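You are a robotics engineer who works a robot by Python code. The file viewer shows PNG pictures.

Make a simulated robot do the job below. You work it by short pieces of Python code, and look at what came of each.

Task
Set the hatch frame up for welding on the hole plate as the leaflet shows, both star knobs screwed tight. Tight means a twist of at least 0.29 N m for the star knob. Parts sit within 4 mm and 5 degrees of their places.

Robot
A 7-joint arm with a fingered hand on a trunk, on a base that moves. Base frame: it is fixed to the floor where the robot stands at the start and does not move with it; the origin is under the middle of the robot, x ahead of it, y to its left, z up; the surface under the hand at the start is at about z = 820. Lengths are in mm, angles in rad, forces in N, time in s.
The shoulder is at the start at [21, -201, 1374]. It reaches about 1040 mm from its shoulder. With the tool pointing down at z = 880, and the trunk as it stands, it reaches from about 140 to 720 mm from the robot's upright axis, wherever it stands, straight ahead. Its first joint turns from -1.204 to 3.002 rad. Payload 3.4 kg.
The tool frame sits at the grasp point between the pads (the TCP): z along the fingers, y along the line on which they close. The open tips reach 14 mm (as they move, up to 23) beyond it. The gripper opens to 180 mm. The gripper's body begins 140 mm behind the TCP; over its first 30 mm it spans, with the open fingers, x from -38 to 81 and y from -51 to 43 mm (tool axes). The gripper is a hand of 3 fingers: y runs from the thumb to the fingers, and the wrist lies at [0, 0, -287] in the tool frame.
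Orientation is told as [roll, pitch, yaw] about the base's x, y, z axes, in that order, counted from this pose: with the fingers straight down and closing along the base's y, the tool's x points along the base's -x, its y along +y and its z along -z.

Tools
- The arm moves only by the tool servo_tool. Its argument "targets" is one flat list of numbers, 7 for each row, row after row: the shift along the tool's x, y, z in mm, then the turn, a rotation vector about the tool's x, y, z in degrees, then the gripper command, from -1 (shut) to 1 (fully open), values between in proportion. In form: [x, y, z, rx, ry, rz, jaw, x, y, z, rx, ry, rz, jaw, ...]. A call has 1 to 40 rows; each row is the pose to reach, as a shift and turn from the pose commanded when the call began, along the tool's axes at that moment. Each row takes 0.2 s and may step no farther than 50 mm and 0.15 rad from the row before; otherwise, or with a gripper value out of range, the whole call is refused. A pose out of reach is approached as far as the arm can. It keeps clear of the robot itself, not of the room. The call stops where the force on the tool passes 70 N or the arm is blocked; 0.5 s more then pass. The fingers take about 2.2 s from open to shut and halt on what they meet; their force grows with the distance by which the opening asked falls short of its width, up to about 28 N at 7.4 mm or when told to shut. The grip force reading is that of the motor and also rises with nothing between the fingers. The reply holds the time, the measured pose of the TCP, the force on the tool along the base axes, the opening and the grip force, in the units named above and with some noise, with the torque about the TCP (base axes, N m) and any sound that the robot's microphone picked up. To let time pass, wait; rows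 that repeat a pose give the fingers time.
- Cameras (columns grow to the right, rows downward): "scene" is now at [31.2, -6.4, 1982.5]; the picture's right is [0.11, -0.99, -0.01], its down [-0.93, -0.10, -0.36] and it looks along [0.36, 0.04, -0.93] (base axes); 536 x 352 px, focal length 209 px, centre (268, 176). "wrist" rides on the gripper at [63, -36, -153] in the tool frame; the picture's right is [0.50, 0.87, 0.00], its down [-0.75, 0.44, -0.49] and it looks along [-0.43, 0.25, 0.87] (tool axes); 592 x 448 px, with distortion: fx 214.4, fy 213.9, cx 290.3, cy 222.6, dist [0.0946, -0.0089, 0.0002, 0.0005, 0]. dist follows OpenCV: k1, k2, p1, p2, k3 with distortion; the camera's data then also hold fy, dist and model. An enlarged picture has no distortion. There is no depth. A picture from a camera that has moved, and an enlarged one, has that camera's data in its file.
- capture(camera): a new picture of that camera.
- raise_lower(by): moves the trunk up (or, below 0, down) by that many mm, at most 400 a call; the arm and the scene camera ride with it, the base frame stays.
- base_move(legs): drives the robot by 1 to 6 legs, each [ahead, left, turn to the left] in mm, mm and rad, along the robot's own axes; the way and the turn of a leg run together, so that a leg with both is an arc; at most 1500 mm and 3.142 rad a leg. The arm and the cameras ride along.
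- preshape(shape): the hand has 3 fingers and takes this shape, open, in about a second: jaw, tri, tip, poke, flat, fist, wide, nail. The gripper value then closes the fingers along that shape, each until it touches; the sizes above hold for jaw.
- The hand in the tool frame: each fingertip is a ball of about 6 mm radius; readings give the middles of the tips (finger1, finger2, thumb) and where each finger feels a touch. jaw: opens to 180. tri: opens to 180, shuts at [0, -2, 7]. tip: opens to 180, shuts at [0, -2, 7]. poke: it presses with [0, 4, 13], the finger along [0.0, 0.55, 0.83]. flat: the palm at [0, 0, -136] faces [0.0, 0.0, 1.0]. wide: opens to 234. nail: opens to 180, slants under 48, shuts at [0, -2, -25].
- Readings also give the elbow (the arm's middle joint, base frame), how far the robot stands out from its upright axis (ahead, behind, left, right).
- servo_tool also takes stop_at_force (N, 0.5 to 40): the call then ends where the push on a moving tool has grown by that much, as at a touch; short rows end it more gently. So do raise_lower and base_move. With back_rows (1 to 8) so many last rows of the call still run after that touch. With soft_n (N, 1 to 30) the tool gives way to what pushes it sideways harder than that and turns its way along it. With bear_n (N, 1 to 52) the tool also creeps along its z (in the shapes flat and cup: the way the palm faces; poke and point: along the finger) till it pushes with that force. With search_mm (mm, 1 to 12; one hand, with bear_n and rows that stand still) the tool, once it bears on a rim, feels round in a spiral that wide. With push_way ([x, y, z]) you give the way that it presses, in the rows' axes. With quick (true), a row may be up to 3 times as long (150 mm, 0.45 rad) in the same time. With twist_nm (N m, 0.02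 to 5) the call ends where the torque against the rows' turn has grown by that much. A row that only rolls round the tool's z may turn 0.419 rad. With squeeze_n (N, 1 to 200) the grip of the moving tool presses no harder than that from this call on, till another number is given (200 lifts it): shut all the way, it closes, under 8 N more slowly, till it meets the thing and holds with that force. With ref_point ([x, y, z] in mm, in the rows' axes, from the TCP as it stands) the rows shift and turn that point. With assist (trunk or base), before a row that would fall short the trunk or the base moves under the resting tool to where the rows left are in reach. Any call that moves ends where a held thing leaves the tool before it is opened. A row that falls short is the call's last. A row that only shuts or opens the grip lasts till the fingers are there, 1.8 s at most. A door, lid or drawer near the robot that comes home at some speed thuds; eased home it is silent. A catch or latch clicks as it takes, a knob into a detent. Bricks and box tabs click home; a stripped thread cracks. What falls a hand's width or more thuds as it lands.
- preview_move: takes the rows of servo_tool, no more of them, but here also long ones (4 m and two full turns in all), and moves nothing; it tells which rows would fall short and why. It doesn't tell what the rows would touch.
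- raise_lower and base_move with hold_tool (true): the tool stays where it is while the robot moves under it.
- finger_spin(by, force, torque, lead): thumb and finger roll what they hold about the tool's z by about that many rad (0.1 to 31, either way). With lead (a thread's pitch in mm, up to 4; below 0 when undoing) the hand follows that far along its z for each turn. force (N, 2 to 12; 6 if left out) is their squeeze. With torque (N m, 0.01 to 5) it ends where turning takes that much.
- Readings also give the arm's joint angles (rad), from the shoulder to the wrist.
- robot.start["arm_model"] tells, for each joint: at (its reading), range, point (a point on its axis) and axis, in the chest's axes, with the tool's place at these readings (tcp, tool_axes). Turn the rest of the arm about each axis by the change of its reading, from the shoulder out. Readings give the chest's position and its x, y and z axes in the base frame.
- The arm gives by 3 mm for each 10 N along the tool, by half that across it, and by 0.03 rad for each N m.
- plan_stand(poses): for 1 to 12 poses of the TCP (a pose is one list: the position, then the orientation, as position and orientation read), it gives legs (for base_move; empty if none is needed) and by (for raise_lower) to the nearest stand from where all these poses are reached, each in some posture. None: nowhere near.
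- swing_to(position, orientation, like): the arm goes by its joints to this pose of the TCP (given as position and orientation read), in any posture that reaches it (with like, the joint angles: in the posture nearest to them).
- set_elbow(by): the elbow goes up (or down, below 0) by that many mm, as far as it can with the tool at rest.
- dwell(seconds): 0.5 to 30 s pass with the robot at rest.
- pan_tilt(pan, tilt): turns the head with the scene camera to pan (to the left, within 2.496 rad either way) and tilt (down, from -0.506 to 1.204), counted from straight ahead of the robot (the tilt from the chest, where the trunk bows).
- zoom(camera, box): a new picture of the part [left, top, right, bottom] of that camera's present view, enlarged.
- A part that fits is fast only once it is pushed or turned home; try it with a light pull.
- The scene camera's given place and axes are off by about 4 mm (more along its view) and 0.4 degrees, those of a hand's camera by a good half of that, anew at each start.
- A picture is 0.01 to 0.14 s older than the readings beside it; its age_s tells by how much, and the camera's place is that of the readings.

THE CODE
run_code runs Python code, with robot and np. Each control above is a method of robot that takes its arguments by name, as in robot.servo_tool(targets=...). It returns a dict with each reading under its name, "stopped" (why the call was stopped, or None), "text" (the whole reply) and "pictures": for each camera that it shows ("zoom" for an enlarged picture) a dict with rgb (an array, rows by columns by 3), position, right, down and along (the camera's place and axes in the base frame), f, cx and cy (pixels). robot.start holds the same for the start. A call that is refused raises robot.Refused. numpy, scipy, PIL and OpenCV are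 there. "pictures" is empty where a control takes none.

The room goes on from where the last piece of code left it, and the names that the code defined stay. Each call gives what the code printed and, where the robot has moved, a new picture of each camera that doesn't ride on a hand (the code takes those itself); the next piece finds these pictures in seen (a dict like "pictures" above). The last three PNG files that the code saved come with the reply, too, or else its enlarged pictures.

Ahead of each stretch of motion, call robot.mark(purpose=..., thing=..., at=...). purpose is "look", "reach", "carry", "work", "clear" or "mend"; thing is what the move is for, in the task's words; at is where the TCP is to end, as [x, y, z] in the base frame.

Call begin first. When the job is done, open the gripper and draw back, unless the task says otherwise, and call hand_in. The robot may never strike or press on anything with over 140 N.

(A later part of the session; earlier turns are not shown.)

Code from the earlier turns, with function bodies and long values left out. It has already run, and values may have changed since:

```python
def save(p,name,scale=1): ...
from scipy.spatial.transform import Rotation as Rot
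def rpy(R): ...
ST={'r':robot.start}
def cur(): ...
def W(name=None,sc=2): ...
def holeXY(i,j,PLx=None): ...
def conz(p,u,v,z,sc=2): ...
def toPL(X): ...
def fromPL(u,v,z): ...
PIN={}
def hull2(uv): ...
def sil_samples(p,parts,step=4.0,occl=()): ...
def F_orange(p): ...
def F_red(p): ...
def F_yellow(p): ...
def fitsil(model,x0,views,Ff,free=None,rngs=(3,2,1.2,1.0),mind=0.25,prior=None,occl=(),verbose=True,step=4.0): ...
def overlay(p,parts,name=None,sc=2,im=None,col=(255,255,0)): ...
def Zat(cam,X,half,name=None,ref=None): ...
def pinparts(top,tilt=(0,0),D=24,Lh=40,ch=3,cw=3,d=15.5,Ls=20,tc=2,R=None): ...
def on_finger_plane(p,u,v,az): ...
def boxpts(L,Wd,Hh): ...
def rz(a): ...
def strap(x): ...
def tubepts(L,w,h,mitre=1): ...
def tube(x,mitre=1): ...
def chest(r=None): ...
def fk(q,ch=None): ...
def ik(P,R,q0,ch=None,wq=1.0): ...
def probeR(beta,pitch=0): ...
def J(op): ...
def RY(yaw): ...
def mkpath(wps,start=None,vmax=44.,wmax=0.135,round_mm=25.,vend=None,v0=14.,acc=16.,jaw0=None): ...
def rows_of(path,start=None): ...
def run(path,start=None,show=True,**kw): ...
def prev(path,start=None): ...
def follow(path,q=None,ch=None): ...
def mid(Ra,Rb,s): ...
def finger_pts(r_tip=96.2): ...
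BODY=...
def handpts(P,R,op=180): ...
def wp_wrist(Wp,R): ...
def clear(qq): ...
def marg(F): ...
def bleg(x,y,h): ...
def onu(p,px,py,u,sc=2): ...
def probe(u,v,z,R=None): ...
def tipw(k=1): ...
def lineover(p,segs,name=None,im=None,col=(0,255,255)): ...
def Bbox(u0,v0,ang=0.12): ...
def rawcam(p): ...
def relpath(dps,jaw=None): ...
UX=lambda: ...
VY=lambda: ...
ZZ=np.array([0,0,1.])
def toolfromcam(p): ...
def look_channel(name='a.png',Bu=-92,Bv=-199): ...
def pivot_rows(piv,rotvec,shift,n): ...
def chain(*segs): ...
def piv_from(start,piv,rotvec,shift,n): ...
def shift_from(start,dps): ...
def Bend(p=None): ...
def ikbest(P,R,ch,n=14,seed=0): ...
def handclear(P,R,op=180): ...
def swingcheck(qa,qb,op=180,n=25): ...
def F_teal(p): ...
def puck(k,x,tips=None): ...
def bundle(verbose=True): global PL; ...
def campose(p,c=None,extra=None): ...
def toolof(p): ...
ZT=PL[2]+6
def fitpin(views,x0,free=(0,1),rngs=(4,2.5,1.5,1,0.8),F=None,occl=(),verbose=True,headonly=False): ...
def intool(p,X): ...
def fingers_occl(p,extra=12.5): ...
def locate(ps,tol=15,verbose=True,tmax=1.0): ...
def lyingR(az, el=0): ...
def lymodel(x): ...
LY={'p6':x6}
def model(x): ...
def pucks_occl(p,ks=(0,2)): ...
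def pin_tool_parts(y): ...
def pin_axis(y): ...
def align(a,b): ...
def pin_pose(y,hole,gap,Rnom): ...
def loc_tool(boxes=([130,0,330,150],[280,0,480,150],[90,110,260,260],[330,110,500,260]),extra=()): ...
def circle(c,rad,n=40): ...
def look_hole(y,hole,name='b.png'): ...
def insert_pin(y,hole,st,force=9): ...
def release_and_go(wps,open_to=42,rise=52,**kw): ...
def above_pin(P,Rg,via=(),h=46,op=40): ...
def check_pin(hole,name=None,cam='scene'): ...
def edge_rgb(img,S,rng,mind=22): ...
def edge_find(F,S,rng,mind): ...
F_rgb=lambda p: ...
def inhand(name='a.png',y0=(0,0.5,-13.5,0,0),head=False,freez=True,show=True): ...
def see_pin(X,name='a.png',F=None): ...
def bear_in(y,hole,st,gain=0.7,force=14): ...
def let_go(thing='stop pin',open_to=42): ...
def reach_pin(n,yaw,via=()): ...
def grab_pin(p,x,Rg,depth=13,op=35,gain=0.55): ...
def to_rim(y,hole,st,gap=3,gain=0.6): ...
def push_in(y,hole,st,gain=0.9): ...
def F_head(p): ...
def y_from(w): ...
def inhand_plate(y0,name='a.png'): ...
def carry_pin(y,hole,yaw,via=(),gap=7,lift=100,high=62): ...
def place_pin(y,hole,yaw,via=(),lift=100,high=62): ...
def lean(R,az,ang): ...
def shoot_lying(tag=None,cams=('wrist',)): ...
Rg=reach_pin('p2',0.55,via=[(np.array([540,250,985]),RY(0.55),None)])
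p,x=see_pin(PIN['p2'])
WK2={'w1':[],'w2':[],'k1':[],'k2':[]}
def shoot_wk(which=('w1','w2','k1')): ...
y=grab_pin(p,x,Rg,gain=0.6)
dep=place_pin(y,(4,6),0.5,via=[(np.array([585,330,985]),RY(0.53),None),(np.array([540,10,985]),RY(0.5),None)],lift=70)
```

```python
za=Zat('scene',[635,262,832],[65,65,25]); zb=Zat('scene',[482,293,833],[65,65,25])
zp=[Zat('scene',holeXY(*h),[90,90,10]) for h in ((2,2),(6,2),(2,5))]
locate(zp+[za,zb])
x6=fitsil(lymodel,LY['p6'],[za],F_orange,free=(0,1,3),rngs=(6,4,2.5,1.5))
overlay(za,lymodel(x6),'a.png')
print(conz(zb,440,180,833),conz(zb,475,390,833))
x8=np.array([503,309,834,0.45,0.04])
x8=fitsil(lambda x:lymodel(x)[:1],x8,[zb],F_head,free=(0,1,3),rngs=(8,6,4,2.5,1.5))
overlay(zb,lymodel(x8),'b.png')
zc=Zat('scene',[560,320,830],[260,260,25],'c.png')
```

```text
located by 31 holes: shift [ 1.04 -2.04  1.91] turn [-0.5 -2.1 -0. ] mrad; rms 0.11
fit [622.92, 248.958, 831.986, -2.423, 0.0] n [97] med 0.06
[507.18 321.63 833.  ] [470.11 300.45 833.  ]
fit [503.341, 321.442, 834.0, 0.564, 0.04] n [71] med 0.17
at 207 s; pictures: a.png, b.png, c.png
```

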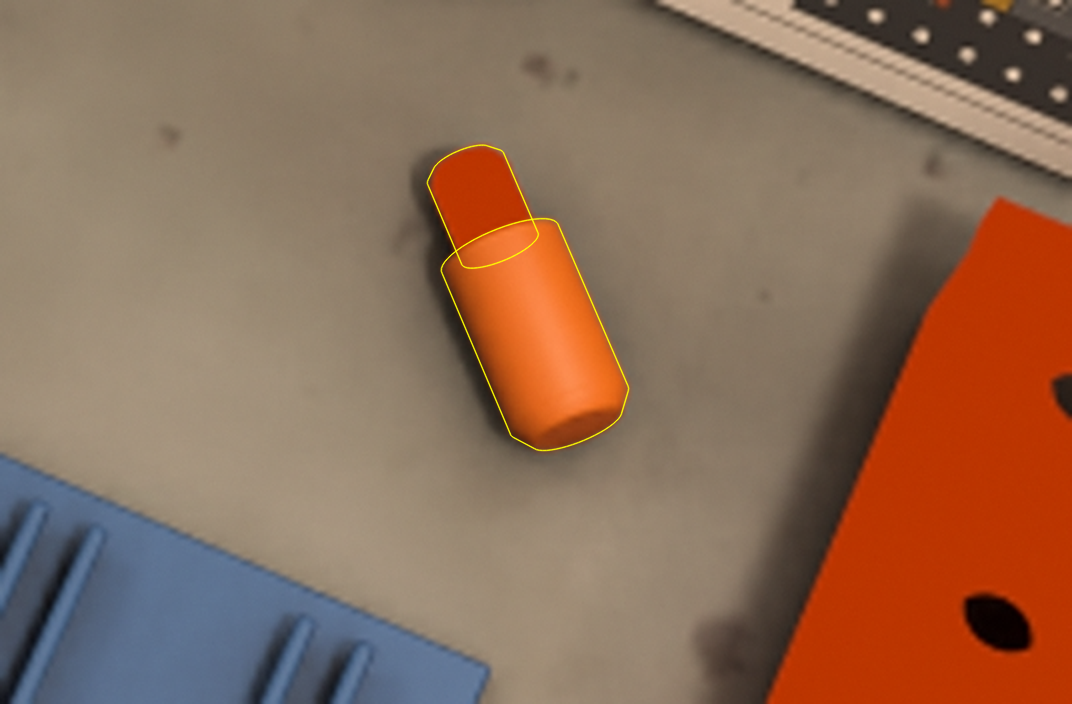

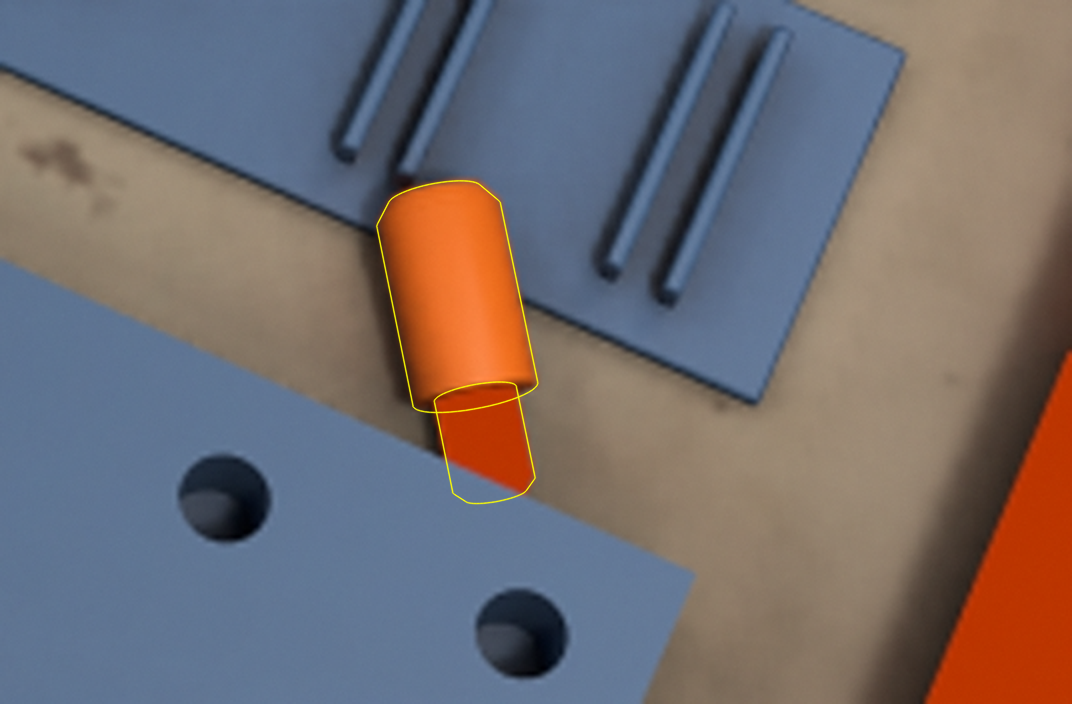

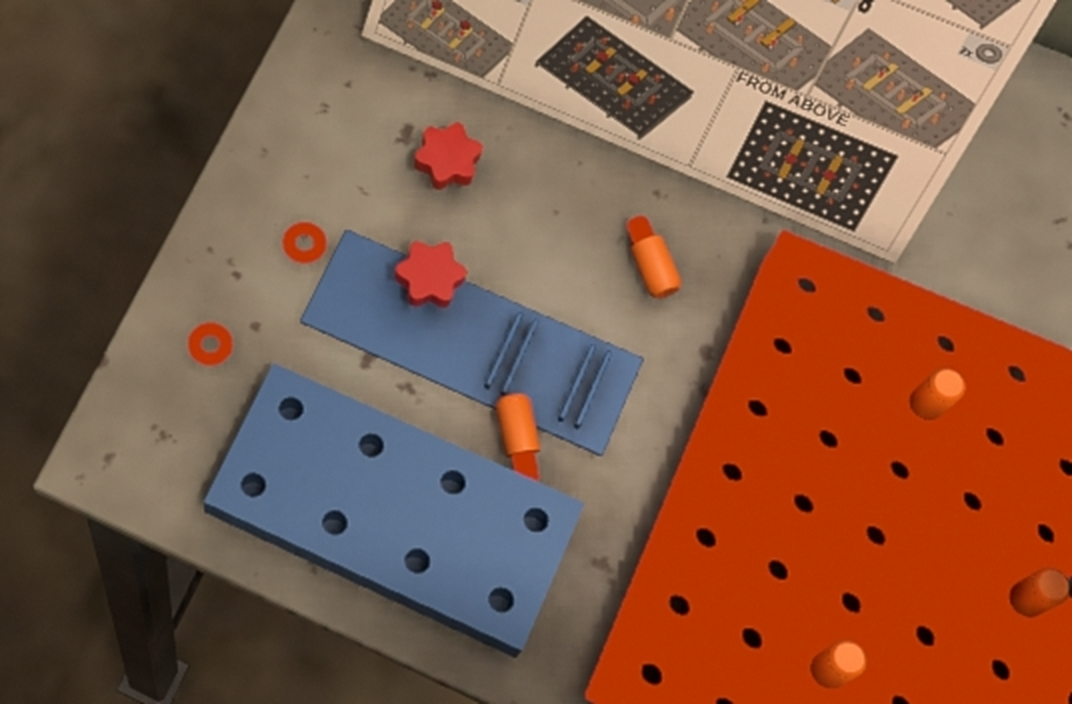

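```python
zc['ex']=za['ex']
BLK=np.array([conz(zc,*q,846) for q in ((272,365),(582,503),(516,652),(205,505))]); TRAY=np.array([conz(zc,*q,822) for q in ((346,231),(643,358),(602,454),(301,322))])
print(BLK.round(0),TRAY.round(0))
K1=conz(zc,449,153,850); K2=conz(zc,431,270,852); print(K1,K2)
RIBS=[(conz(zc,*a,825),conz(zc,*b,825)) for a,b in (((519,315),(488,386)),((535,321),(506,391)),((592,347),(562,419)),((609,353),(579,426)))]; print(np.array(RIBS).round(0))
def sd_poly(X,poly,z0,z1):
    """signed distance of points to a convex prism"""
    Pq=poly[:,:2]; c=Pq.mean(0); ds=[]
    for a,b in zip(Pq,np.roll(Pq,-1,0)):
        n=np.array([b[1]-a[1],a[0]-b[0]]); n/=np.linalg.norm(n)
        if n@(a-c)<0: n=-n
        ds.append((X[:,:2]-a)@n)
    ds=np.stack(ds+[X[:,2]-z1,z0-X[:,2]],1)
    return np.linalg.norm(np.maximum(ds,0),axis=1)+np.minimum(ds.max(1),0)
def sd_cyl(X,c,r,z0,z1):
    ds=np.stack([np.hypot(X[:,0]-c[0],X[:,1]-c[1])-r,X[:,2]-z1,z0-X[:,2]],1)
    return np.linalg.norm(np.maximum(ds,0),axis=1)+np.minimum(ds.max(1),0)
PLP=np.array([fromPL(a*180,b*255,0) for a,b in((-1,-1),(1,-1),(1,1),(-1,1))])
SEATED=[(2,3),(2,8),(6,3),(6,8),(4,5),(4,6)]
def obstacles():
    O={'plate':lambda X:sd_poly(X,PLP,820,862),'block':lambda X:sd_poly(X,BLK,820,846),'tray':lambda X:sd_poly(X,TRAY,820,822),'bench':lambda X:X[:,2]-820,
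       'k1':lambda X:sd_cyl(X,K1,26,820,851),'k2':lambda X:sd_cyl(X,K2,26,820,853),
       'leaf':lambda X:np.where((X[:,1]>60)&(X[:,1]<570),(718+(X[:,2]-820)*.37-X[:,0])*.94,890-X[:,0])}
    for h in SEATED: O['pin%d%d'%h]=lambda X,h=h:sd_cyl(X,holeXY(*h),12,862,902)
    for h in((4,4),(4,7)): O['stud%d'%h[1]]=lambda X,h=h:sd_cyl(X,holeXY(*h),6,862,914)
    return O
def handcaps(op):
    fp=[np.concatenate([np.linspace(f[i],f[i+1],3) for i in range(len(f)-1)]) for f in finger_pts(op/2+6.2)]
    X=np.concatenate(fp); rad=np.where(X[:,2]>-15,6.2,np.where(X[:,2]>-45,8.,10.))
    return np.concatenate([X,BODY]),np.r_[rad,np.zeros(len(BODY))]
def clearance(P,R,op,O=None,n=4):
    X,rad=handcaps(op); X=X@R.T+P; O=obstacles() if O is None else O
    d={k:round(float((f(X)-rad).min()),1) for k,f in O.items()}
    return dict(sorted(d.items(),key=lambda kv:kv[1])[:n])
def ly_grasp(x,theta,roll=0,spin=0,hf=-3.,df=9.,top=0,rc=15.5):
    """tool pose for a lying pin: two fingers at the head's sides, hf under its axis and df from its end; third finger on top"""
    Rp=lyingR(x[3],x[4]); a=Rp[:,2]; s=Rp[:,1]; up=np.cross(a,s); Rr=Rot.from_rotvec(a*roll).as_matrix(); s=Rr@s; up=Rr@up
    tz=-a*np.sin(theta)-up*np.cos(theta); ty=a*np.cos(theta)-up*np.sin(theta); R=np.stack([np.cross(ty,tz),ty,tz],1)
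    r=np.sqrt(rc**2-hf**2)/.866; C=x[:3]-a*df+up*hf-ty*r/2
    rt=(rc-(C-x[:3])@up)/np.sin(theta); dt=-((C-ty*rt-x[:3])@a)
    R=R@Rot.from_rotvec([0,0,spin-top*2*np.pi/3]).as_matrix()
    return C-7*tz,R,(r,rt,dt)
for nm,xx in(('p6',x6),('p8',x8)):
  for th in(38,42,46,50,55):
    for ro in(-10,0,10):
        P,R,inf=ly_grasp(xx,np.radians(th),np.radians(ro),hf=-2.5)
        print(nm,th,ro,np.round(inf,1),clearance(P,R,38))
```

```text
[[454. 481. 846.]
 [448. 252. 846.]
 [336. 257. 846.]
 [344. 482. 846.]] [[579. 476. 822.]
 [574. 248. 822.]
 [495. 250. 822.]
 [501. 478. 822.]]
[653.72 429.13 850.  ] [562.47 406.99 852.  ]
[[[567. 339. 825.]
  [509. 340. 825.]]

 [[568. 327. 825.]
  [510. 327. 825.]]

 [[566. 283. 825.]
  [507. 284. 825.]]

 [[566. 271. 825.]
  [507. 272. 825.]]]
p6 38 -10 [17.7 20.4 32. ] {'plate': -16.7, 'bench': -2.8, 'tray': 32.5, 'leaf': 66.3}
p6 38 0 [17.7 20.4 32. ] {'plate': -9.1, 'bench': 1.0, 'tray': 27.1, 'leaf': 67.9}
p6 38 10 [17.7 20.4 32. ] {'bench': -2.8, 'plate': -2.0, 'tray': 20.9, 'leaf': 68.9}
p6 42 -10 [17.7 18.1 29. ] {'plate': -19.2, 'bench': -2.9, 'tray': 30.2, 'leaf': 67.2}
p6 42 0 [17.7 18.1 29. ] {'plate': -12.4, 'bench': 0.8, 'tray': 24.6, 'leaf': 67.7}
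p6 42 10 [17.7 18.1 29. ] {'plate': -5.4, 'bench': -2.9, 'tray': 18.5, 'leaf': 68.7}
p6 46 -10 [17.7 16.2 26.4] {'plate': -22.8, 'bench': -3.1, 'tray': 27.6, 'leaf': 67.0}
p6 46 0 [17.7 16.2 26.4] {'plate': -15.9, 'bench': 0.6, 'tray': 22.0, 'leaf': 67.5}
p6 46 10 [17.7 16.2 26.4] {'plate': -8.8, 'bench': -3.1, 'tray': 15.8, 'leaf': 68.5}
p6 50 -10 [17.7 14.7 24.1] {'plate': -26.1, 'bench': -3.3, 'tray': 24.9, 'pin23': 61.4}
p6 50 0 [17.7 14.7 24.1] {'plate': -18.3, 'bench': 0.4, 'tray': 19.3, 'leaf': 67.3}
p6 50 10 [17.7 14.7 24.1] {'plate': -12.3, 'bench': -3.3, 'tray': 12.7, 'leaf': 68.3}
p6 55 -10 [17.7 13.1 21.6] {'plate': -30.9, 'bench': -3.5, 'tray': 21.4, 'pin23': 49.5}
p6 55 0 [17.7 13.1 21.6] {'plate': -23.4, 'bench': 0.2, 'tray': 15.7, 'leaf': 67.1}
p6 55 10 [17.7 13.1 21.6] {'plate': -16.0, 'bench': -3.5, 'tray': 8.2, 'leaf': 68.0}
p8 38 -10 [17.7 20.4 32. ] {'bench': -1.0, 'tray': 4.1, 'block': 15.4, 'k2': 17.0}
p8 38 0 [17.7 20.4 32. ] {'tray': 0.7, 'bench': 2.7, 'block': 17.2, 'k2': 20.9}
p8 38 10 [17.7 20.4 32. ] {'tray': -3.0, 'bench': -1.0, 'block': 18.9, 'k2': 26.4}
p8 42 -10 [17.7 18.1 29. ] {'bench': -1.2, 'tray': 3.9, 'k2': 12.4, 'block': 16.9}
p8 42 0 [17.7 18.1 29. ] {'tray': 0.5, 'bench': 2.5, 'k2': 16.4, 'block': 18.8}
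p8 42 10 [17.7 18.1 29. ] {'tray': -3.2, 'bench': -1.2, 'block': 20.6, 'k2': 21.7}
p8 46 -10 [17.7 16.2 26.4] {'bench': -1.4, 'tray': 3.6, 'k2': 7.7, 'block': 18.5}
p8 46 0 [17.7 16.2 26.4] {'tray': 0.3, 'bench': 2.3, 'k2': 12.0, 'block': 20.6}
p8 46 10 [17.7 16.2 26.4] {'tray': -3.4, 'bench': -1.4, 'k2': 17.0, 'block': 22.5}
p8 50 -10 [17.7 14.7 24.1] {'bench': -1.6, 'k2': 2.6, 'tray': 3.3, 'block': 20.3}
p8 50 0 [17.7 14.7 24.1] {'tray': 0.2, 'bench': 2.2, 'k2': 7.4, 'block': 22.5}
p8 50 10 [17.7 14.7 24.1] {'tray': -3.6, 'bench': -1.6, 'k2': 12.5, 'block': 24.5}
p8 55 -10 [17.7 13.1 21.6] {'k2': -4.0, 'bench': -1.8, 'tray': 3.0, 'block': 22.6}
p8 55 0 [17.7 13.1 21.6] {'tray': -0.1, 'k2': 1.5, 'bench': 1.9, 'block': 25.0}
p8 55 10 [17.7 13.1 21.6] {'tray': -3.8, 'bench': -1.8, 'k2': 7.0, 'block': 27.1}
at 207 s; pictures: none, as the robot has not moved
```

```python
def endgrasp(x,theta,hf=0.5,df=18.,top=0,rc=15.5):
    """two fingers at the head's sides, the third on its end face; wrist leans to the head's side by theta"""
    Rp=lyingR(x[3],x[4]); a=Rp[:,2]; s=Rp[:,1]; up=np.cross(a,s)
    tz=-a*np.sin(theta)-up*np.cos(theta); ty=-a*np.cos(theta)+up*np.sin(theta); R=np.stack([np.cross(ty,tz),ty,tz],1)
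    r=np.sqrt(rc**2-hf**2)/.866; C=x[:3]-a*df+up*hf-ty*r/2
    R=R@Rot.from_rotvec([0,0,-top*2*np.pi/3]).as_matrix()
    return C-7*tz,R
def upright_pose(top_t,ax_t,hole,gap,beta):
    """top_t, ax_t: pin top and axis (top->tip) in the tool; beta: azimuth to which the wrist leans"""
    R=align(ax_t,-ZZ); w=-R[:,2]; R=rz(beta-np.arctan2(w[1],w[0]))@R
    X=holeXY(*hole); X[2]=ZT+gap
    return X-R@(top_t+60*ax_t),R
for top in (0,1):
    Pg,Rg=endgrasp(x6,np.radians(11),hf=1.,top=top); print('top',top,Pg.round(1),rpy(Rg).round(2),'clear',clearance(Pg,Rg,36))
    P0,Rr=cur()
    p1=mkpath([(P0+[0,0,70],Rr,None),(np.array([570,120,965]),mid(Rr,Rg,.6),None),(Pg+[0,0,90],Rg,None),(Pg,Rg,None)],round_mm=36)
    F1=follow(p1); print('  reach',len(p1),marg(F1).round(2),F1[:,7].max().round(2),F1[-1,:7].round(2))
    a6=lyingR(x6[3],x6[4])[:,2]; tt=Rg.T@(x6[:3]-Pg); at=-Rg.T@a6
    for hole in ((4,2),(4,9)):
      for be in (60,90,120,150,180):
        Ph,Rh=upright_pose(tt,at,hole,10,np.radians(be)); Pi,_=upright_pose(tt,at,hole,-20,np.radians(be))
        p2=mkpath([(Pg+[0,0,110],Rg,None),(Ph+[0,0,70],Rh,None),(Pi,Rh,None)],start=(Pg,Rg),round_mm=36)
        F2=follow(p2,F1[-1,:7]); print('  ',hole,be,len(p2),marg(F2).round(2),F2[:,7].max().round(1),F2[-1,:7].round(2),'elb',F2[-1,8:].round(0),clearance(Pi,Rh,38,n=2))
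```

```text
top 0 [628.9 254.2 838.2] [ 0.19  0.   -0.85] clear {'bench': 0.5, 'plate': 14.2, 'tray': 33.2, 'leaf': 57.8}
  reach 16 [1.29 0.91 1.57 0.46 1.46 0.59 1.66] 0.0 [ 0.56  0.77 -0.99  1.66  0.83 -1.24  0.34]
   (4, 2) 60 19 [1.56 0.42 0.03 0.5  0.82 0.03 2.59] 13.6 [ 1.06  0.02 -2.54  0.54  1.91 -1.98 -0.19] elb [ 397.  255. 1217.] {'plate': 3.9, 'bench': 45.9}
   (4, 2) 90 20 [1.53 0.56 0.07 0.66 1.23 0.03 2.6 ] 0.0 [ 1.16  0.15 -2.45  1.23  1.49 -1.95  0.07] elb [ 430.  215. 1254.] {'plate': 3.9, 'block': 44.1}
   (4, 2) 120 22 [1.5  0.67 0.03 0.55 1.64 0.03 2.6 ] 39.4 [ 1.17  0.26 -2.54  1.65  1.04 -1.98  0.15] elb [ 438.  171. 1259.] {'plate': 3.9, 'block': 32.4}
   (4, 2) 150 24 [1.1  0.94 0.03 0.34 1.87 0.03 1.94] 66.5 [-0.06  0.62 -1.07  1.61 -0.99 -1.72 -1.  ] elb [ 151.  -45. 1099.] {'plate': 3.9, 'pin63': 17.7}
   (4, 2) 180 27 [1.32 1.19 0.71 0.32 1.76 0.13 2.21] 0.0 [ 0.17  1.01 -1.58  1.69 -1.1  -1.5  -0.69] elb [ 224. -135. 1201.] {'pin63': -16.7, 'plate': 3.9}
   (4, 9) 60 19 [1.73 1.07 0.41 0.66 1.58 0.03 2.6 ] 0.0 [ 0.9   0.67 -2.08  0.75  1.22 -1.81 -0.37] elb [ 388.   15. 1219.] {'stud7': -13.8, 'pin28': -3.5}
   (4, 9) 90 20 [1.73 1.2  0.33 0.64 1.79 0.03 2.6 ] 0.0 [ 0.88  0.95 -2.11  1.43  0.69 -1.85 -0.15] elb [ 355.  -79. 1259.] {'pin46': -7.0, 'pin45': -5.8}
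   (4, 9) 120 22 [1.56 1.19 0.69 0.44 1.89 0.1  2.6 ] 0.0 [ 0.41  1.15 -1.74  1.61 -0.09 -1.78 -0.29] elb [ 261. -153. 1255.] {'stud7': -10.6, 'pin68': -7.6}
   (4, 9) 150 24 [1.24 1.05 0.83 0.32 1.92 0.3  2.6 ] 0.0 [ 0.09  1.29 -1.62  1.51 -0.7  -1.53 -0.18] elb [ 212. -193. 1290.] {'plate': 3.9, 'pin68': 10.7}
   (4, 9) 180 27 [1.09 0.95 0.92 0.27 1.57 0.49 2.6 ] 0.0 [-0.06  1.33 -1.56  1.15 -1.29 -1.38  0.18] elb [ 197. -203. 1305.] {'pin68': -12.0, 'plate': 3.9}
top 1 [628.9 254.2 838.2] [-0.1  -0.17  1.25] clear {'bench': 0.5, 'plate': 14.2, 'tray': 33.2, 'leaf': 57.8}
  reach 15 [1.29 0.92 1.45 0.43 1.47 0.62 1.29] 0.0 [ 0.64  0.81 -1.12  1.66  0.87 -1.18 -1.71]
   (4, 2) 60 19 [1.56 0.42 0.03 0.5  0.82 0.03 0.72] 13.6 [ 1.06  0.02 -2.54  0.54  1.91 -1.98 -2.29] elb [ 397.  255. 1217.] {'plate': 3.9, 'bench': 45.9}
   (4, 2) 90 20 [1.53 0.55 0.08 0.65 1.23 0.03 0.98] 0.0 [ 1.16  0.15 -2.46  1.23  1.49 -1.95 -2.02] elb [ 430.  215. 1254.] {'plate': 3.9, 'block': 44.1}
   (4, 2) 120 22 [1.5  0.67 0.03 0.55 1.64 0.03 1.06] 39.4 [ 1.17  0.26 -2.54  1.65  1.04 -1.98 -1.95] elb [ 438.  171. 1259.] {'plate': 3.9, 'block': 32.4}
   (4, 2) 150 24 [1.36 0.94 0.03 0.34 1.88 0.03 0.03] 66.5 [ 0.21  0.71 -1.47  1.65 -0.74 -1.91 -2.93] elb [ 226.  -49. 1124.] {'plate': 3.9, 'pin63': 17.7}
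   (4, 2) 180 27 [1.48 1.24 0.53 0.31 1.83 0.11 0.16] 0.0 [ 0.33  1.01 -1.8   1.7  -1.03 -1.58 -2.74] elb [ 252. -126. 1208.] {'pin63': -16.7, 'plate': 3.9}
   (4, 9) 60 19 [1.74 1.07 0.4  0.65 1.56 0.03 0.55] 0.0 [ 0.91  0.67 -2.1   0.76  1.24 -1.8  -2.46] elb [ 390.   16. 1221.] {'stud7': -13.8, 'pin28': -3.5}
   (4, 9) 90 20 [1.78 1.24 0.33 0.64 1.76 0.03 0.76] 0.0 [ 0.91  0.94 -2.14  1.44  0.72 -1.84 -2.23] elb [ 359.  -77. 1262.] {'pin46': -7.0, 'pin45': -5.8}
   (4, 9) 120 22 [1.65 1.23 0.58 0.44 1.86 0.11 0.58] 0.0 [ 0.5   1.15 -1.87  1.62 -0.04 -1.79 -2.34] elb [ 273. -149. 1261.] {'stud7': -10.6, 'pin68': -7.6}
   (4, 9) 150 24 [1.31 1.05 0.74 0.31 1.88 0.31 0.63] 0.0 [ 0.15  1.29 -1.71  1.52 -0.68 -1.54 -2.26] elb [ 218. -191. 1292.] {'plate': 3.9, 'pin68': 10.7}
   (4, 9) 180 27 [1.13 0.95 0.85 0.27 1.58 0.51 0.79] 0.0 [-0.03  1.33 -1.61  1.15 -1.28 -1.39 -1.91] elb [ 200. -202. 1305.] {'pin68': -12.0, 'plate': 3.9}
at 207 s; pictures: none, as the robot has not moved
```

```python
for top in (0,1):
    Pg,Rg,inf=ly_grasp(x8,np.radians(44),0,hf=-2.,top=top); print('top',top,Pg.round(1),rpy(Rg).round(2),inf,'clear',clearance(Pg,Rg,38))
    P0,Rr=cur()
    p1=mkpath([(P0+[0,0,70],Rr,None),(np.array([510,150,965]),mid(Rr,Rg,.55),None),(Pg+[15,10,70],Rg,None),(Pg,Rg,None)],round_mm=36)
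    F1=follow(p1); print('  reach',len(p1),marg(F1).round(2),F1[:,7].max().round(2),F1[-1,:7].round(2))
    a8=lyingR(x8[3],x8[4])[:,2]; tt=Rg.T@(x8[:3]-Pg); at=-Rg.T@a8
    for hole in ((4,2),(4,9)):
      for be in (170,190,210,240,270):
        Ph,Rh=upright_pose(tt,at,hole,10,np.radians(be)); Pi,_=upright_pose(tt,at,hole,-20,np.radians(be))
        p2=mkpath([(Pg+[0,0,110],Rg,None),(Ph+[0,0,70],Rh,None),(Pi,Rh,None)],start=(Pg,Rg),round_mm=36)
        F2=follow(p2,F1[-1,:7]); print('  ',hole,be,len(p2),marg(F2).round(2),F2[:,7].max().round(1),F2[-1,:7].round(2),'elb',F2[-1,8:].round(0),clearance(Pi,Rh,38,n=2))
```

```text
top 0 [494.1 315.6 842.8] [-0.73  0.   -1.01] (np.float64(17.748759987227942), np.float64(16.317859449836163), np.float64(27.12178049133494)) clear {'tray': 1.0, 'bench': 3.0, 'k2': 14.5, 'block': 19.8}
  reach 18 [1.29 0.62 0.83 0.41 1.17 0.08 1.66] 0.0 [ 1.1   0.22 -1.74  0.89  1.69 -1.73  0.45]
   (4, 2) 170 20 [1.58 0.67 0.72 0.04 1.03 0.23 0.83] 0.0 [ 0.45  1.18 -1.68  2.15 -0.36 -1.37  2.18] elb [ 268. -157. 1268.] {'plate': 0.3, 'pin63': 41.9}
   (4, 2) 190 19 [1.59 0.67 0.73 0.05 1.03 0.23 0.87] 0.0 [ 0.45  1.35 -1.72  2.09 -0.6  -0.96  2.13] elb [ 249. -189. 1323.] {'plate': 0.3, 'pin63': 7.7}
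   (4, 2) 210 19 [1.6  0.67 0.64 0.09 1.03 0.23 0.71] 0.0 [ 0.59  1.47 -1.8   1.94 -0.98 -0.52  2.29] elb [ 240. -204. 1366.] {'pin63': -6.7, 'plate': 0.3}
   (4, 2) 240 19 [1.6  0.67 0.78 0.19 1.03 0.23 2.32] 0.9 [ 0.65  1.53 -1.64  2.04  1.54  0.07 -0.57] elb [ 234. -210. 1390.] {'plate': 0.3, 'stud4': 31.4}
   (4, 2) 270 21 [1.61 0.67 0.78 0.37 0.4  0.23 1.24] 0.0 [ 0.77  1.4  -1.46  1.64  2.47 -0.71 -1.76] elb [ 274. -187. 1361.] {'stud4': -12.9, 'plate': 0.3}
   (4, 9) 170 20 [1.35 0.39 0.03 0.18 1.03 0.23 0.03] 0.3 [ 1.27  1.77 -2.54  1.62 -1.12 -0.51  2.97] elb [ 149. -235. 1421.] {'plate': 0.3, 'pin68': 13.6}
   (4, 9) 190 20 [0.88 0.2  0.03 0.2  1.03 0.23 2.1 ] 0.0 [ 2.08  2.36 -2.54  1.79  1.35 -0.34 -0.39] elb [ -26. -188. 1277.] {'plate': 0.3, 'bench': 42.3}
   (4, 9) 210 20 [0.84 0.36 0.1  0.26 0.7  0.23 1.71] 0.0 [ 2.12  2.21 -2.46  1.49  2.12 -0.67 -1.29] elb [  30. -210. 1295.] {'plate': 0.3, 'bench': 42.3}
   (4, 9) 240 20 [1.11 0.66 0.03 0.35 0.03 0.23 0.99] 41.2 [ 1.78  1.74 -2.54  1.16  2.83 -0.94 -2.01] elb [ 169. -229. 1393.] {'plate': 0.3, 'bench': 42.3}
   (4, 9) 270 21 [1.52 0.67 0.77 0.32 0.23 0.14 0.68] 27.9 [ 0.37  1.06  0.03  0.35  1.57 -1.76 -2.32] elb [ 288. -143. 1266.] {'plate': 0.3, 'bench': 42.3}
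top 1 [494.1 315.6 842.8] [0.42 0.61 1.22] (np.float64(17.748759987227942), np.float64(16.317859449836163), np.float64(27.12178049133494)) clear {'tray': 1.0, 'bench': 3.0, 'k2': 14.5, 'block': 19.8}
  reach 15 [1.29 0.63 0.87 0.5  1.21 0.13 1.36] 0.0 [ 1.08  0.23 -1.7   0.89  1.65 -1.75 -1.64]
   (4, 2) 170 20 [1.59 0.67 0.72 0.04 1.05 0.21 1.41] 0.0 [ 0.49  1.18 -1.73  2.15 -0.35 -1.37  0.1 ] elb [ 273. -155. 1271.] {'plate': 0.3, 'pin63': 41.9}
   (4, 2) 190 19 [1.6  0.67 0.74 0.05 1.05 0.22 1.41] 0.0 [ 0.47  1.35 -1.73  2.09 -0.6  -0.96  0.04] elb [ 250. -189. 1324.] {'plate': 0.3, 'pin63': 7.7}
   (4, 2) 210 19 [1.61 0.67 0.66 0.09 1.05 0.22 1.41] 0.0 [ 0.59  1.47 -1.8   1.94 -0.98 -0.52  0.2 ] elb [ 240. -204. 1366.] {'pin63': -6.7, 'plate': 0.3}
   (4, 2) 240 19 [1.62 0.67 0.78 0.19 1.05 0.22 0.29] 0.9 [ 0.74  1.53 -1.73  2.04  1.55  0.07 -2.66] elb [ 235. -209. 1391.] {'plate': 0.3, 'stud4': 31.4}
   (4, 2) 270 21 [0.7  0.67 0.03 0.35 1.   0.21 0.03] 76.1 [-0.08  1.42 -0.63  2.04  1.57 -0.5  -2.97] elb [ 227. -206. 1352.] {'stud4': -12.9, 'plate': 0.3}
   (4, 9) 170 20 [1.35 0.4  0.03 0.18 1.05 0.22 1.41] 0.0 [ 1.18  1.75 -2.47  1.62 -1.12 -0.53  0.91] elb [ 158. -233. 1424.] {'plate': 0.3, 'pin68': 13.6}
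   (4, 9) 190 20 [0.88 0.2  0.03 0.2  1.05 0.22 0.52] 0.0 [ 2.08  2.37 -2.54  1.79  1.35 -0.34 -2.49] elb [ -26. -187. 1277.] {'plate': 0.3, 'bench': 42.3}
   (4, 9) 210 20 [0.65 0.09 0.18 0.26 0.94 0.22 0.03] 33.5 [ 2.28  2.41 -2.39  1.68  1.57 -0.8  -2.97] elb [  -5. -172. 1235.] {'plate': 0.3, 'bench': 42.3}
   (4, 9) 240 20 [0.6  0.27 0.11 0.35 0.98 0.22 0.03] 134.3 [ 2.1   2.14 -2.45  1.76  1.57 -0.8  -2.97] elb [  51. -218. 1311.] {'plate': 0.3, 'bench': 42.3}
   (4, 9) 270 21 [0.42 0.39 0.03 0.22 1.05 0.21 0.03] 211.6 [ 0.57  1.15 -2.54  0.27  0.73  1.65 -1.73] elb [ 266. -158. 1269.] {'plate': 0.3, 'bench': 42.3}
at 207 s; pictures: none, as the robot has not moved
```

```python
x8[4]=0.06; x8[2]=834.3
Pg,Rg,inf=ly_grasp(x8,np.radians(44),0,hf=-2.,top=1)
Hov=Pg+np.array([18,11,38.])
P0,Rr=cur()
path=mkpath([(P0+[0,0,70],Rr,None),(np.array([505,130,965]),mid(Rr,Rg,.5),None),(Hov+[0,-25,55],mid(Rr,Rg,.95),J(38)),(Hov,Rg,J(38))],round_mm=36,v0=9,vend=5,jaw0=J(42))
F=follow(path); print(len(path),marg(F).round(2),F[:,7].max().round(2))
print([min(clearance(P,R,42).items(),key=lambda kv:kv[1]) for P,R,j in path])
r=prev(path)
if 'every row' in r['text']:
    let_go(); robot.mark(purpose='reach',thing='stop pin',at=[float(v) for v in Pg])
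    P0,Rr=cur()
    path=mkpath([(P0+[0,0,70],Rr,None),(np.array([505,130,965]),mid(Rr,Rg,.5),None),(Hov+[0,-25,55],mid(Rr,Rg,.95),J(38)),(Hov,Rg,J(38))],round_mm=36,v0=9,vend=5)
    run(path); w=W('w.png')
    p=Zat('wrist',x8[:3]-lyingR(x8[3],x8[4])[:,2]*28,[42,42,22]); overlay(p,lymodel(x8),'a.png')
```

```text
15 [1.29 0.65 0.88 0.49 1.18 0.13 1.39] 0.0
[('pin46', 7.9), ('stud7', 19.9), ('pin46', 38.7), ('stud4', 32.0), ('stud4', 35.7), ('stud4', 38.4), ('stud4', 67.7), ('plate', 81.0), ('plate', 75.0), ('plate', 68.7), ('plate', 80.0), ('block', 80.4), ('tray', 63.2), ('tray', 46.9), ('tray', 38.5)]
15 rows: every row is in reach
fingertips at the last pose, as now bent (base frame): [[499.0, 318.0, 882.0], [507.0, 339.0, 867.0], [521.0, 317.0, 869.0]]
t 212.7 stop None pos [512.4, 326.2, 876.0] ori [0.4, 0.597, 1.208] F [-0.4, 0.1, 0.7] M [0.01, 0.03, 0.01] open 39.5 gf 0.0
    fingertips: [[22.9, 12.6, 6.6], [-22.6, 13.1, 7.1], [-0.2, -26.1, 6.8]] | joint angles: [1.103, 0.26, -1.604, 0.984, 1.609, -1.815, -1.576] | joints allow a turn about the tool's z of: [4.538, -1.396] | stops so far: 1
at 213 s; pictures: scene, w.png, a.png
```

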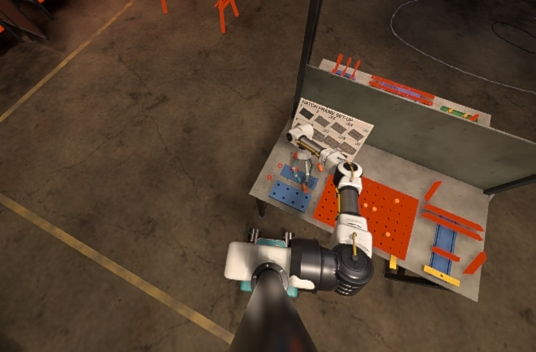

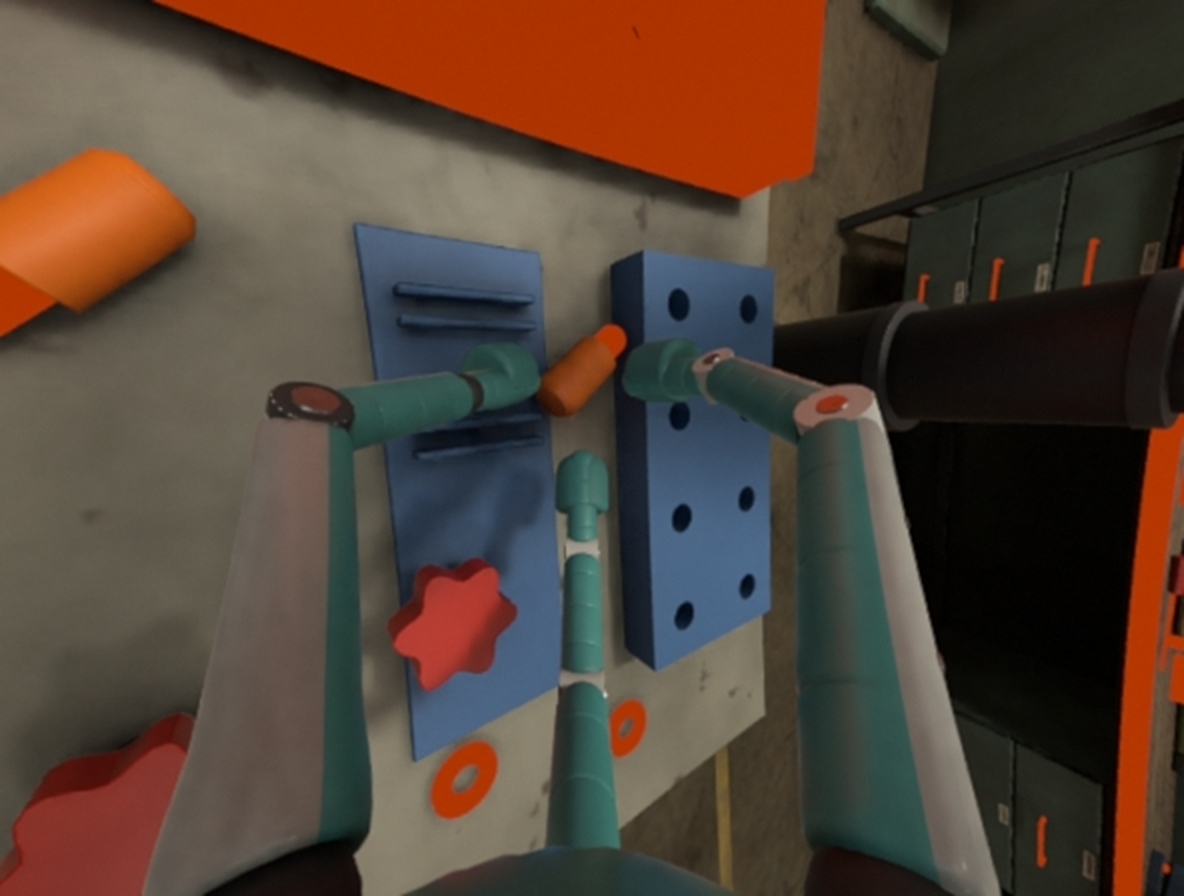

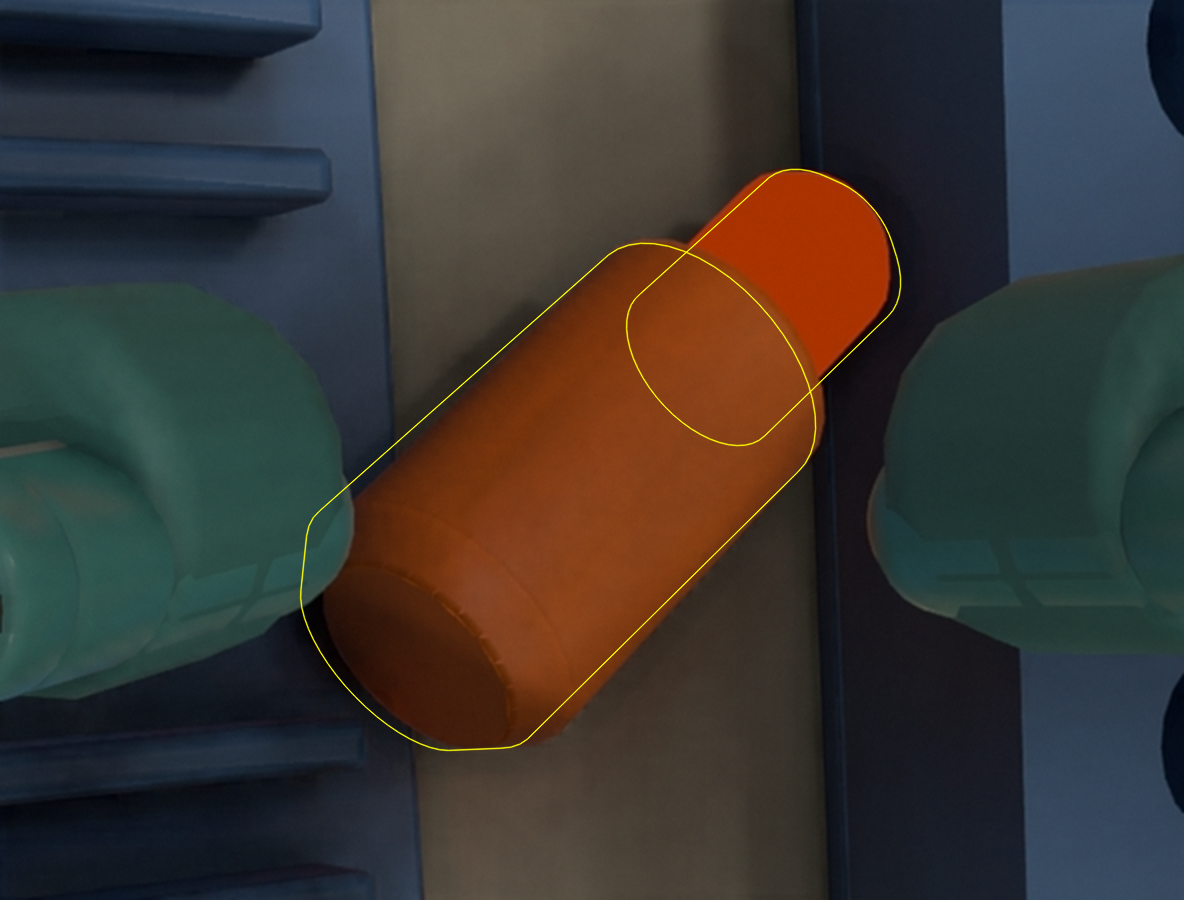

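```python
oc=pucks_occl(p)
xa=fitsil(lymodel,x8,[p],F_orange,free=(0,1,2,3,4),occl=oc,rngs=(4,3,2,1.2),prior=(3,3,2,.05,.05))
xa=fitsil(lymodel,xa,[p],F_rgb,free=(0,1,2,3,4),occl=oc,rngs=(1,.7,.6),step=2)
overlay(p,lymodel(xa),'a.png'); st=toolof(p); print(st[0],rpy(st[1]),'cam',p['position'])
Pg,Rg,inf=ly_grasp(xa,np.radians(44),0,hf=-2.,top=1,df=10); print(Pg,rpy(Rg),clearance(Pg,Rg,38))
print(BODY.min(0),BODY.max(0),(BODY@Rg.T+Pg)[:,2].min())
WK2['k2'].append(Zat('wrist',K2-[0,0,12],[42,42,24],'b.png'))
```

```text
fit [501.694, 321.555, 835.948, 0.582, 0.119] n [190] med 0.05
fit [502.261, 321.476, 836.805, 0.578, 0.13] n [350] med 0.05
[511.68 326.31 877.32] [0.4  0.6  1.21] cam [ 605.5  310.8 1017.2]
[491.7  314.58 844.44] [0.36 0.54 1.2 ] {'tray': 3.1, 'bench': 5.1, 'block': 16.8, 'k2': 23.6}
[ -50.  -60. -300.] [  90.   50. -136.] 928.0625606961389
at 213 s; pictures: a.png, b.png
```

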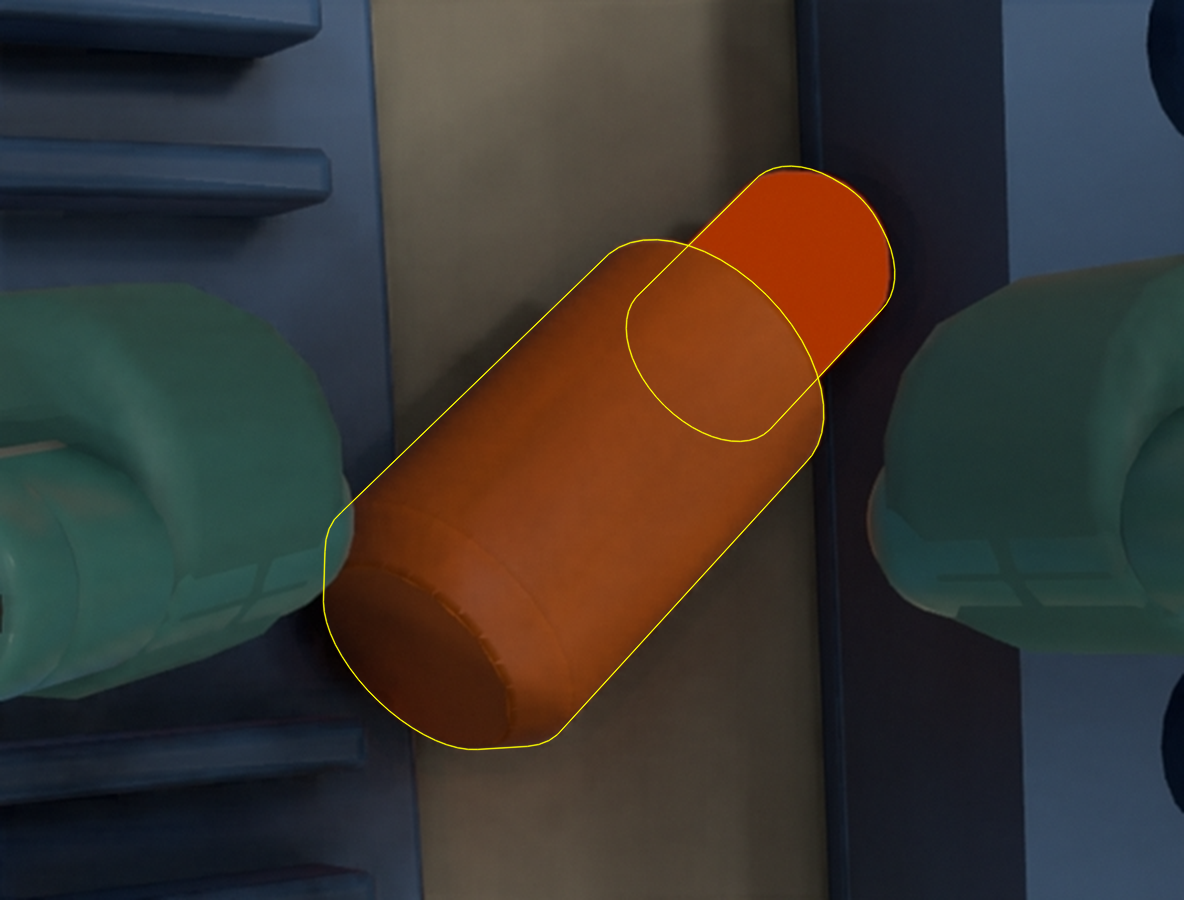

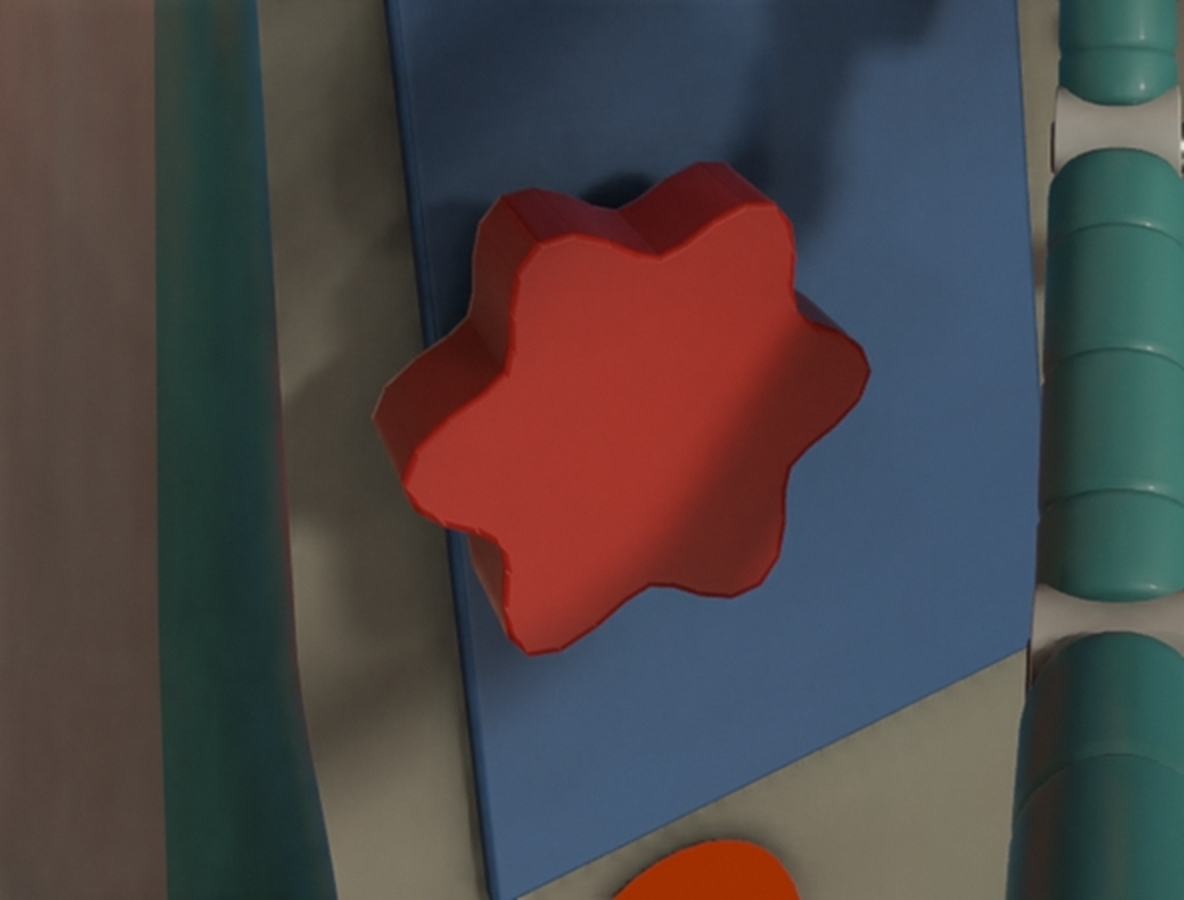

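```python
xg=xa.copy(); xg[2]=836.3; xg[4]=0.122
Pg,Rg,inf=ly_grasp(xg,np.radians(48),0,hf=-1.7,top=1,df=10); print(Pg,rpy(Rg),inf)
path=mkpath([(Pg+np.array([4,2.5,16]),Rg,J(37)),(Pg,Rg,J(36))],start=st,vmax=14,v0=8,vend=3,round_mm=10)
r=run(path+[path[-1]],start=st,stop_at_force=6)
p=Zat('wrist',xg[:3]-lyingR(xg[3],xg[4])[:,2]*28,[42,42,22]); oc=pucks_occl(p)
xb=fitsil(lymodel,xa,[p],F_orange,free=(0,1,2,3,4),occl=oc,rngs=(3,2,1.2),prior=(3,3,2,.03,.02))
overlay(p,lymodel(xb),'a.png'); P,R=toolof(p)
def tips_vs_pin(P,R,x):
    Rp=lyingR(x[3],x[4]); a=Rp[:,2]; s=Rp[:,1]; up=np.cross(a,s)
    T=np.array(ST['r']['fingertips'])@R.T+P-x[:3]; return np.stack([-T@a,T@s,T@up],1).round(1)
print('tips: from end, side, up\n',tips_vs_pin(P,R,xb))
```

```text
[492.35 315.   844.51] [0.41 0.6  1.23] (np.float64(17.790406625931418), np.float64(14.249679636263892), np.float64(25.48694956192281))
t 215.2 stop None pos [494.9, 314.4, 843.8] ori [0.405, 0.606, 1.228] F [1.0, -0.9, 5.3] M [-0.05, -0.05, -0.01] open 36.0 gf 0.0
    fingertips: [[20.6, 11.3, 6.8], [-21.2, 11.5, 7.3], [-0.1, -23.1, 6.7]] | touch: [-, -, [-3.7, -24.9, 13.6]] | joint angles: [1.051, 0.262, -1.618, 0.981, 1.574, -1.78, -1.593] | joints allow a turn about the tool's z of: [4.538, -1.396] | stops so far: 1
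fit [500.552, 322.916, 834.329, 0.592, 0.124] n [154] med 0.05
tips: from end, side, up
 [[ 29.2  -3.2  24.1]
 [  5.1  17.5  -3.2]
 [  5.9 -23.   -1.9]]
at 215 s; pictures: scene, a.png
```

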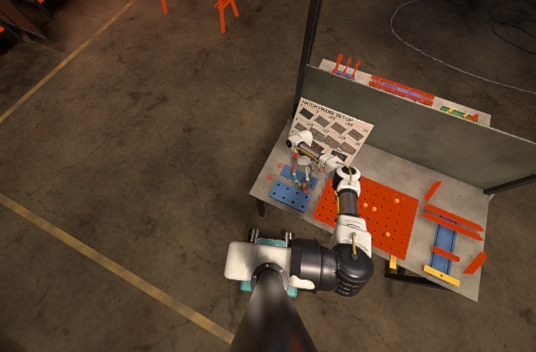

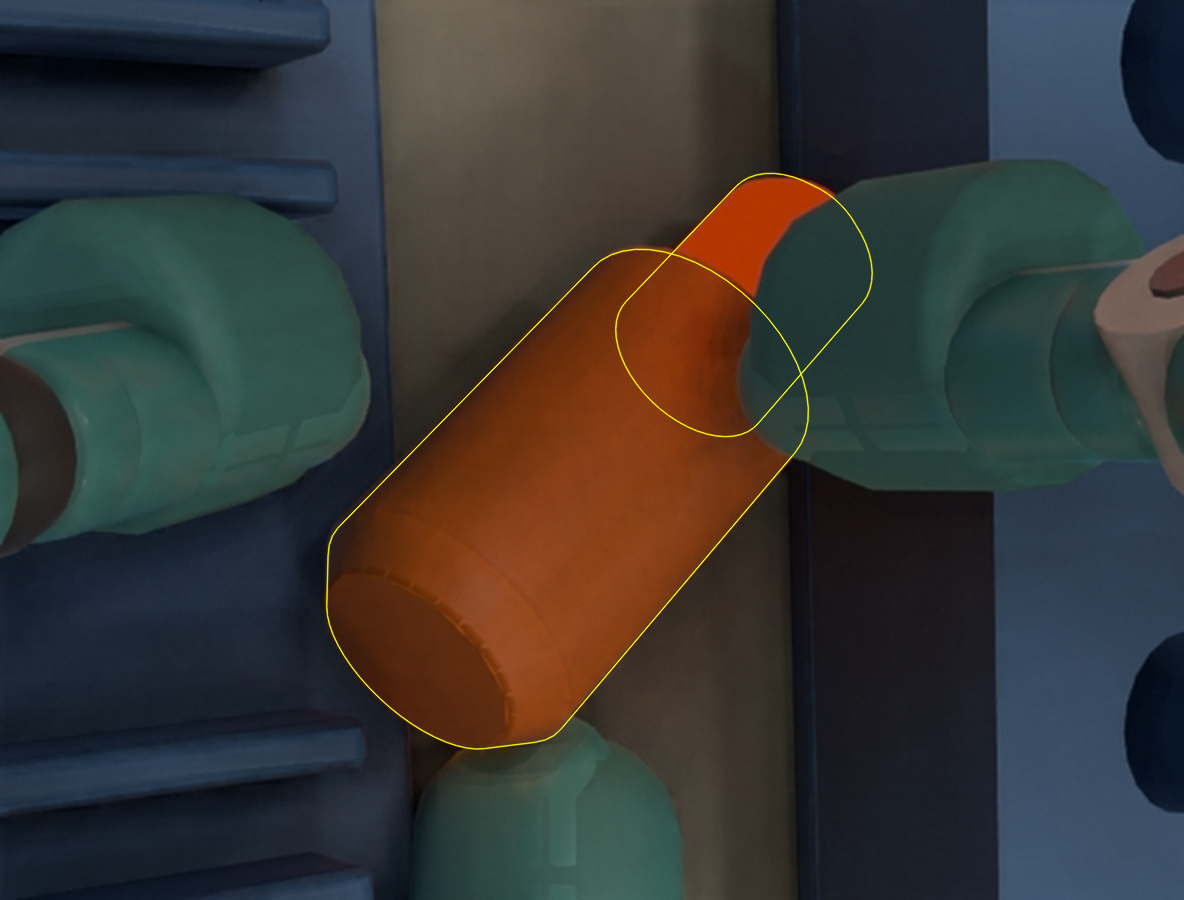

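```python
Rp=lyingR(xb[3],0); d=2.2*Rp[:,1]-2.2*Rp[:,2]+np.array([0,0,1.0])
P,R=cur()
path=[(P+d*.6,R,J(36)),(P+d,R,J(36)),(P+d,R,-1),(P+d,R,-1)]
r=run(path,start=(P,R),squeeze_n=14)
p=Zat('wrist',xg[:3]-lyingR(xg[3],xg[4])[:,2]*28,[42,42,22]); oc=pucks_occl(p)
xc=fitsil(lymodel,xb,[p],F_orange,free=(0,1,2,3,4),occl=oc,rngs=(4,3,2,1.2),prior=(3,3,2,.05,.05))
overlay(p,lymodel(xc),'a.png'); P,R=toolof(p); print(tips_vs_pin(P,R,xc))
```

```text
t 217.4 stop None pos [489.5, 314.3, 845.2] ori [0.417, 0.608, 1.234] F [-0.9, -1.7, 4.3] M [-0.12, 0.15, 0.01] open 23.9 gf 13.8
    mean force: [0.27, -0.69, 3.14] | fingertips: [[14.2, 7.4, 6.3], [-14.0, 11.0, 7.5], [-0.2, -16.8, 5.3]] | touch: [[12.6, 6.4, 11.9], [-10.8, 7.8, 5.9], [-1.5, -13.6, 6.0]] | joint angles: [1.047, 0.269, -1.616, 1.0, 1.58, -1.782, -1.585] | joints allow a turn about the tool's z of: [4.538, -1.396] | stops so far: 1
fit [497.572, 324.382, 838.604, 0.663, 0.211] n [118] med 0.08
[[ 25.8  -0.8  18. ]
 [ 11.9  15.   -1.2]
 [ 11.5 -16.1  -0.9]]
at 217 s; pictures: scene, a.png
```

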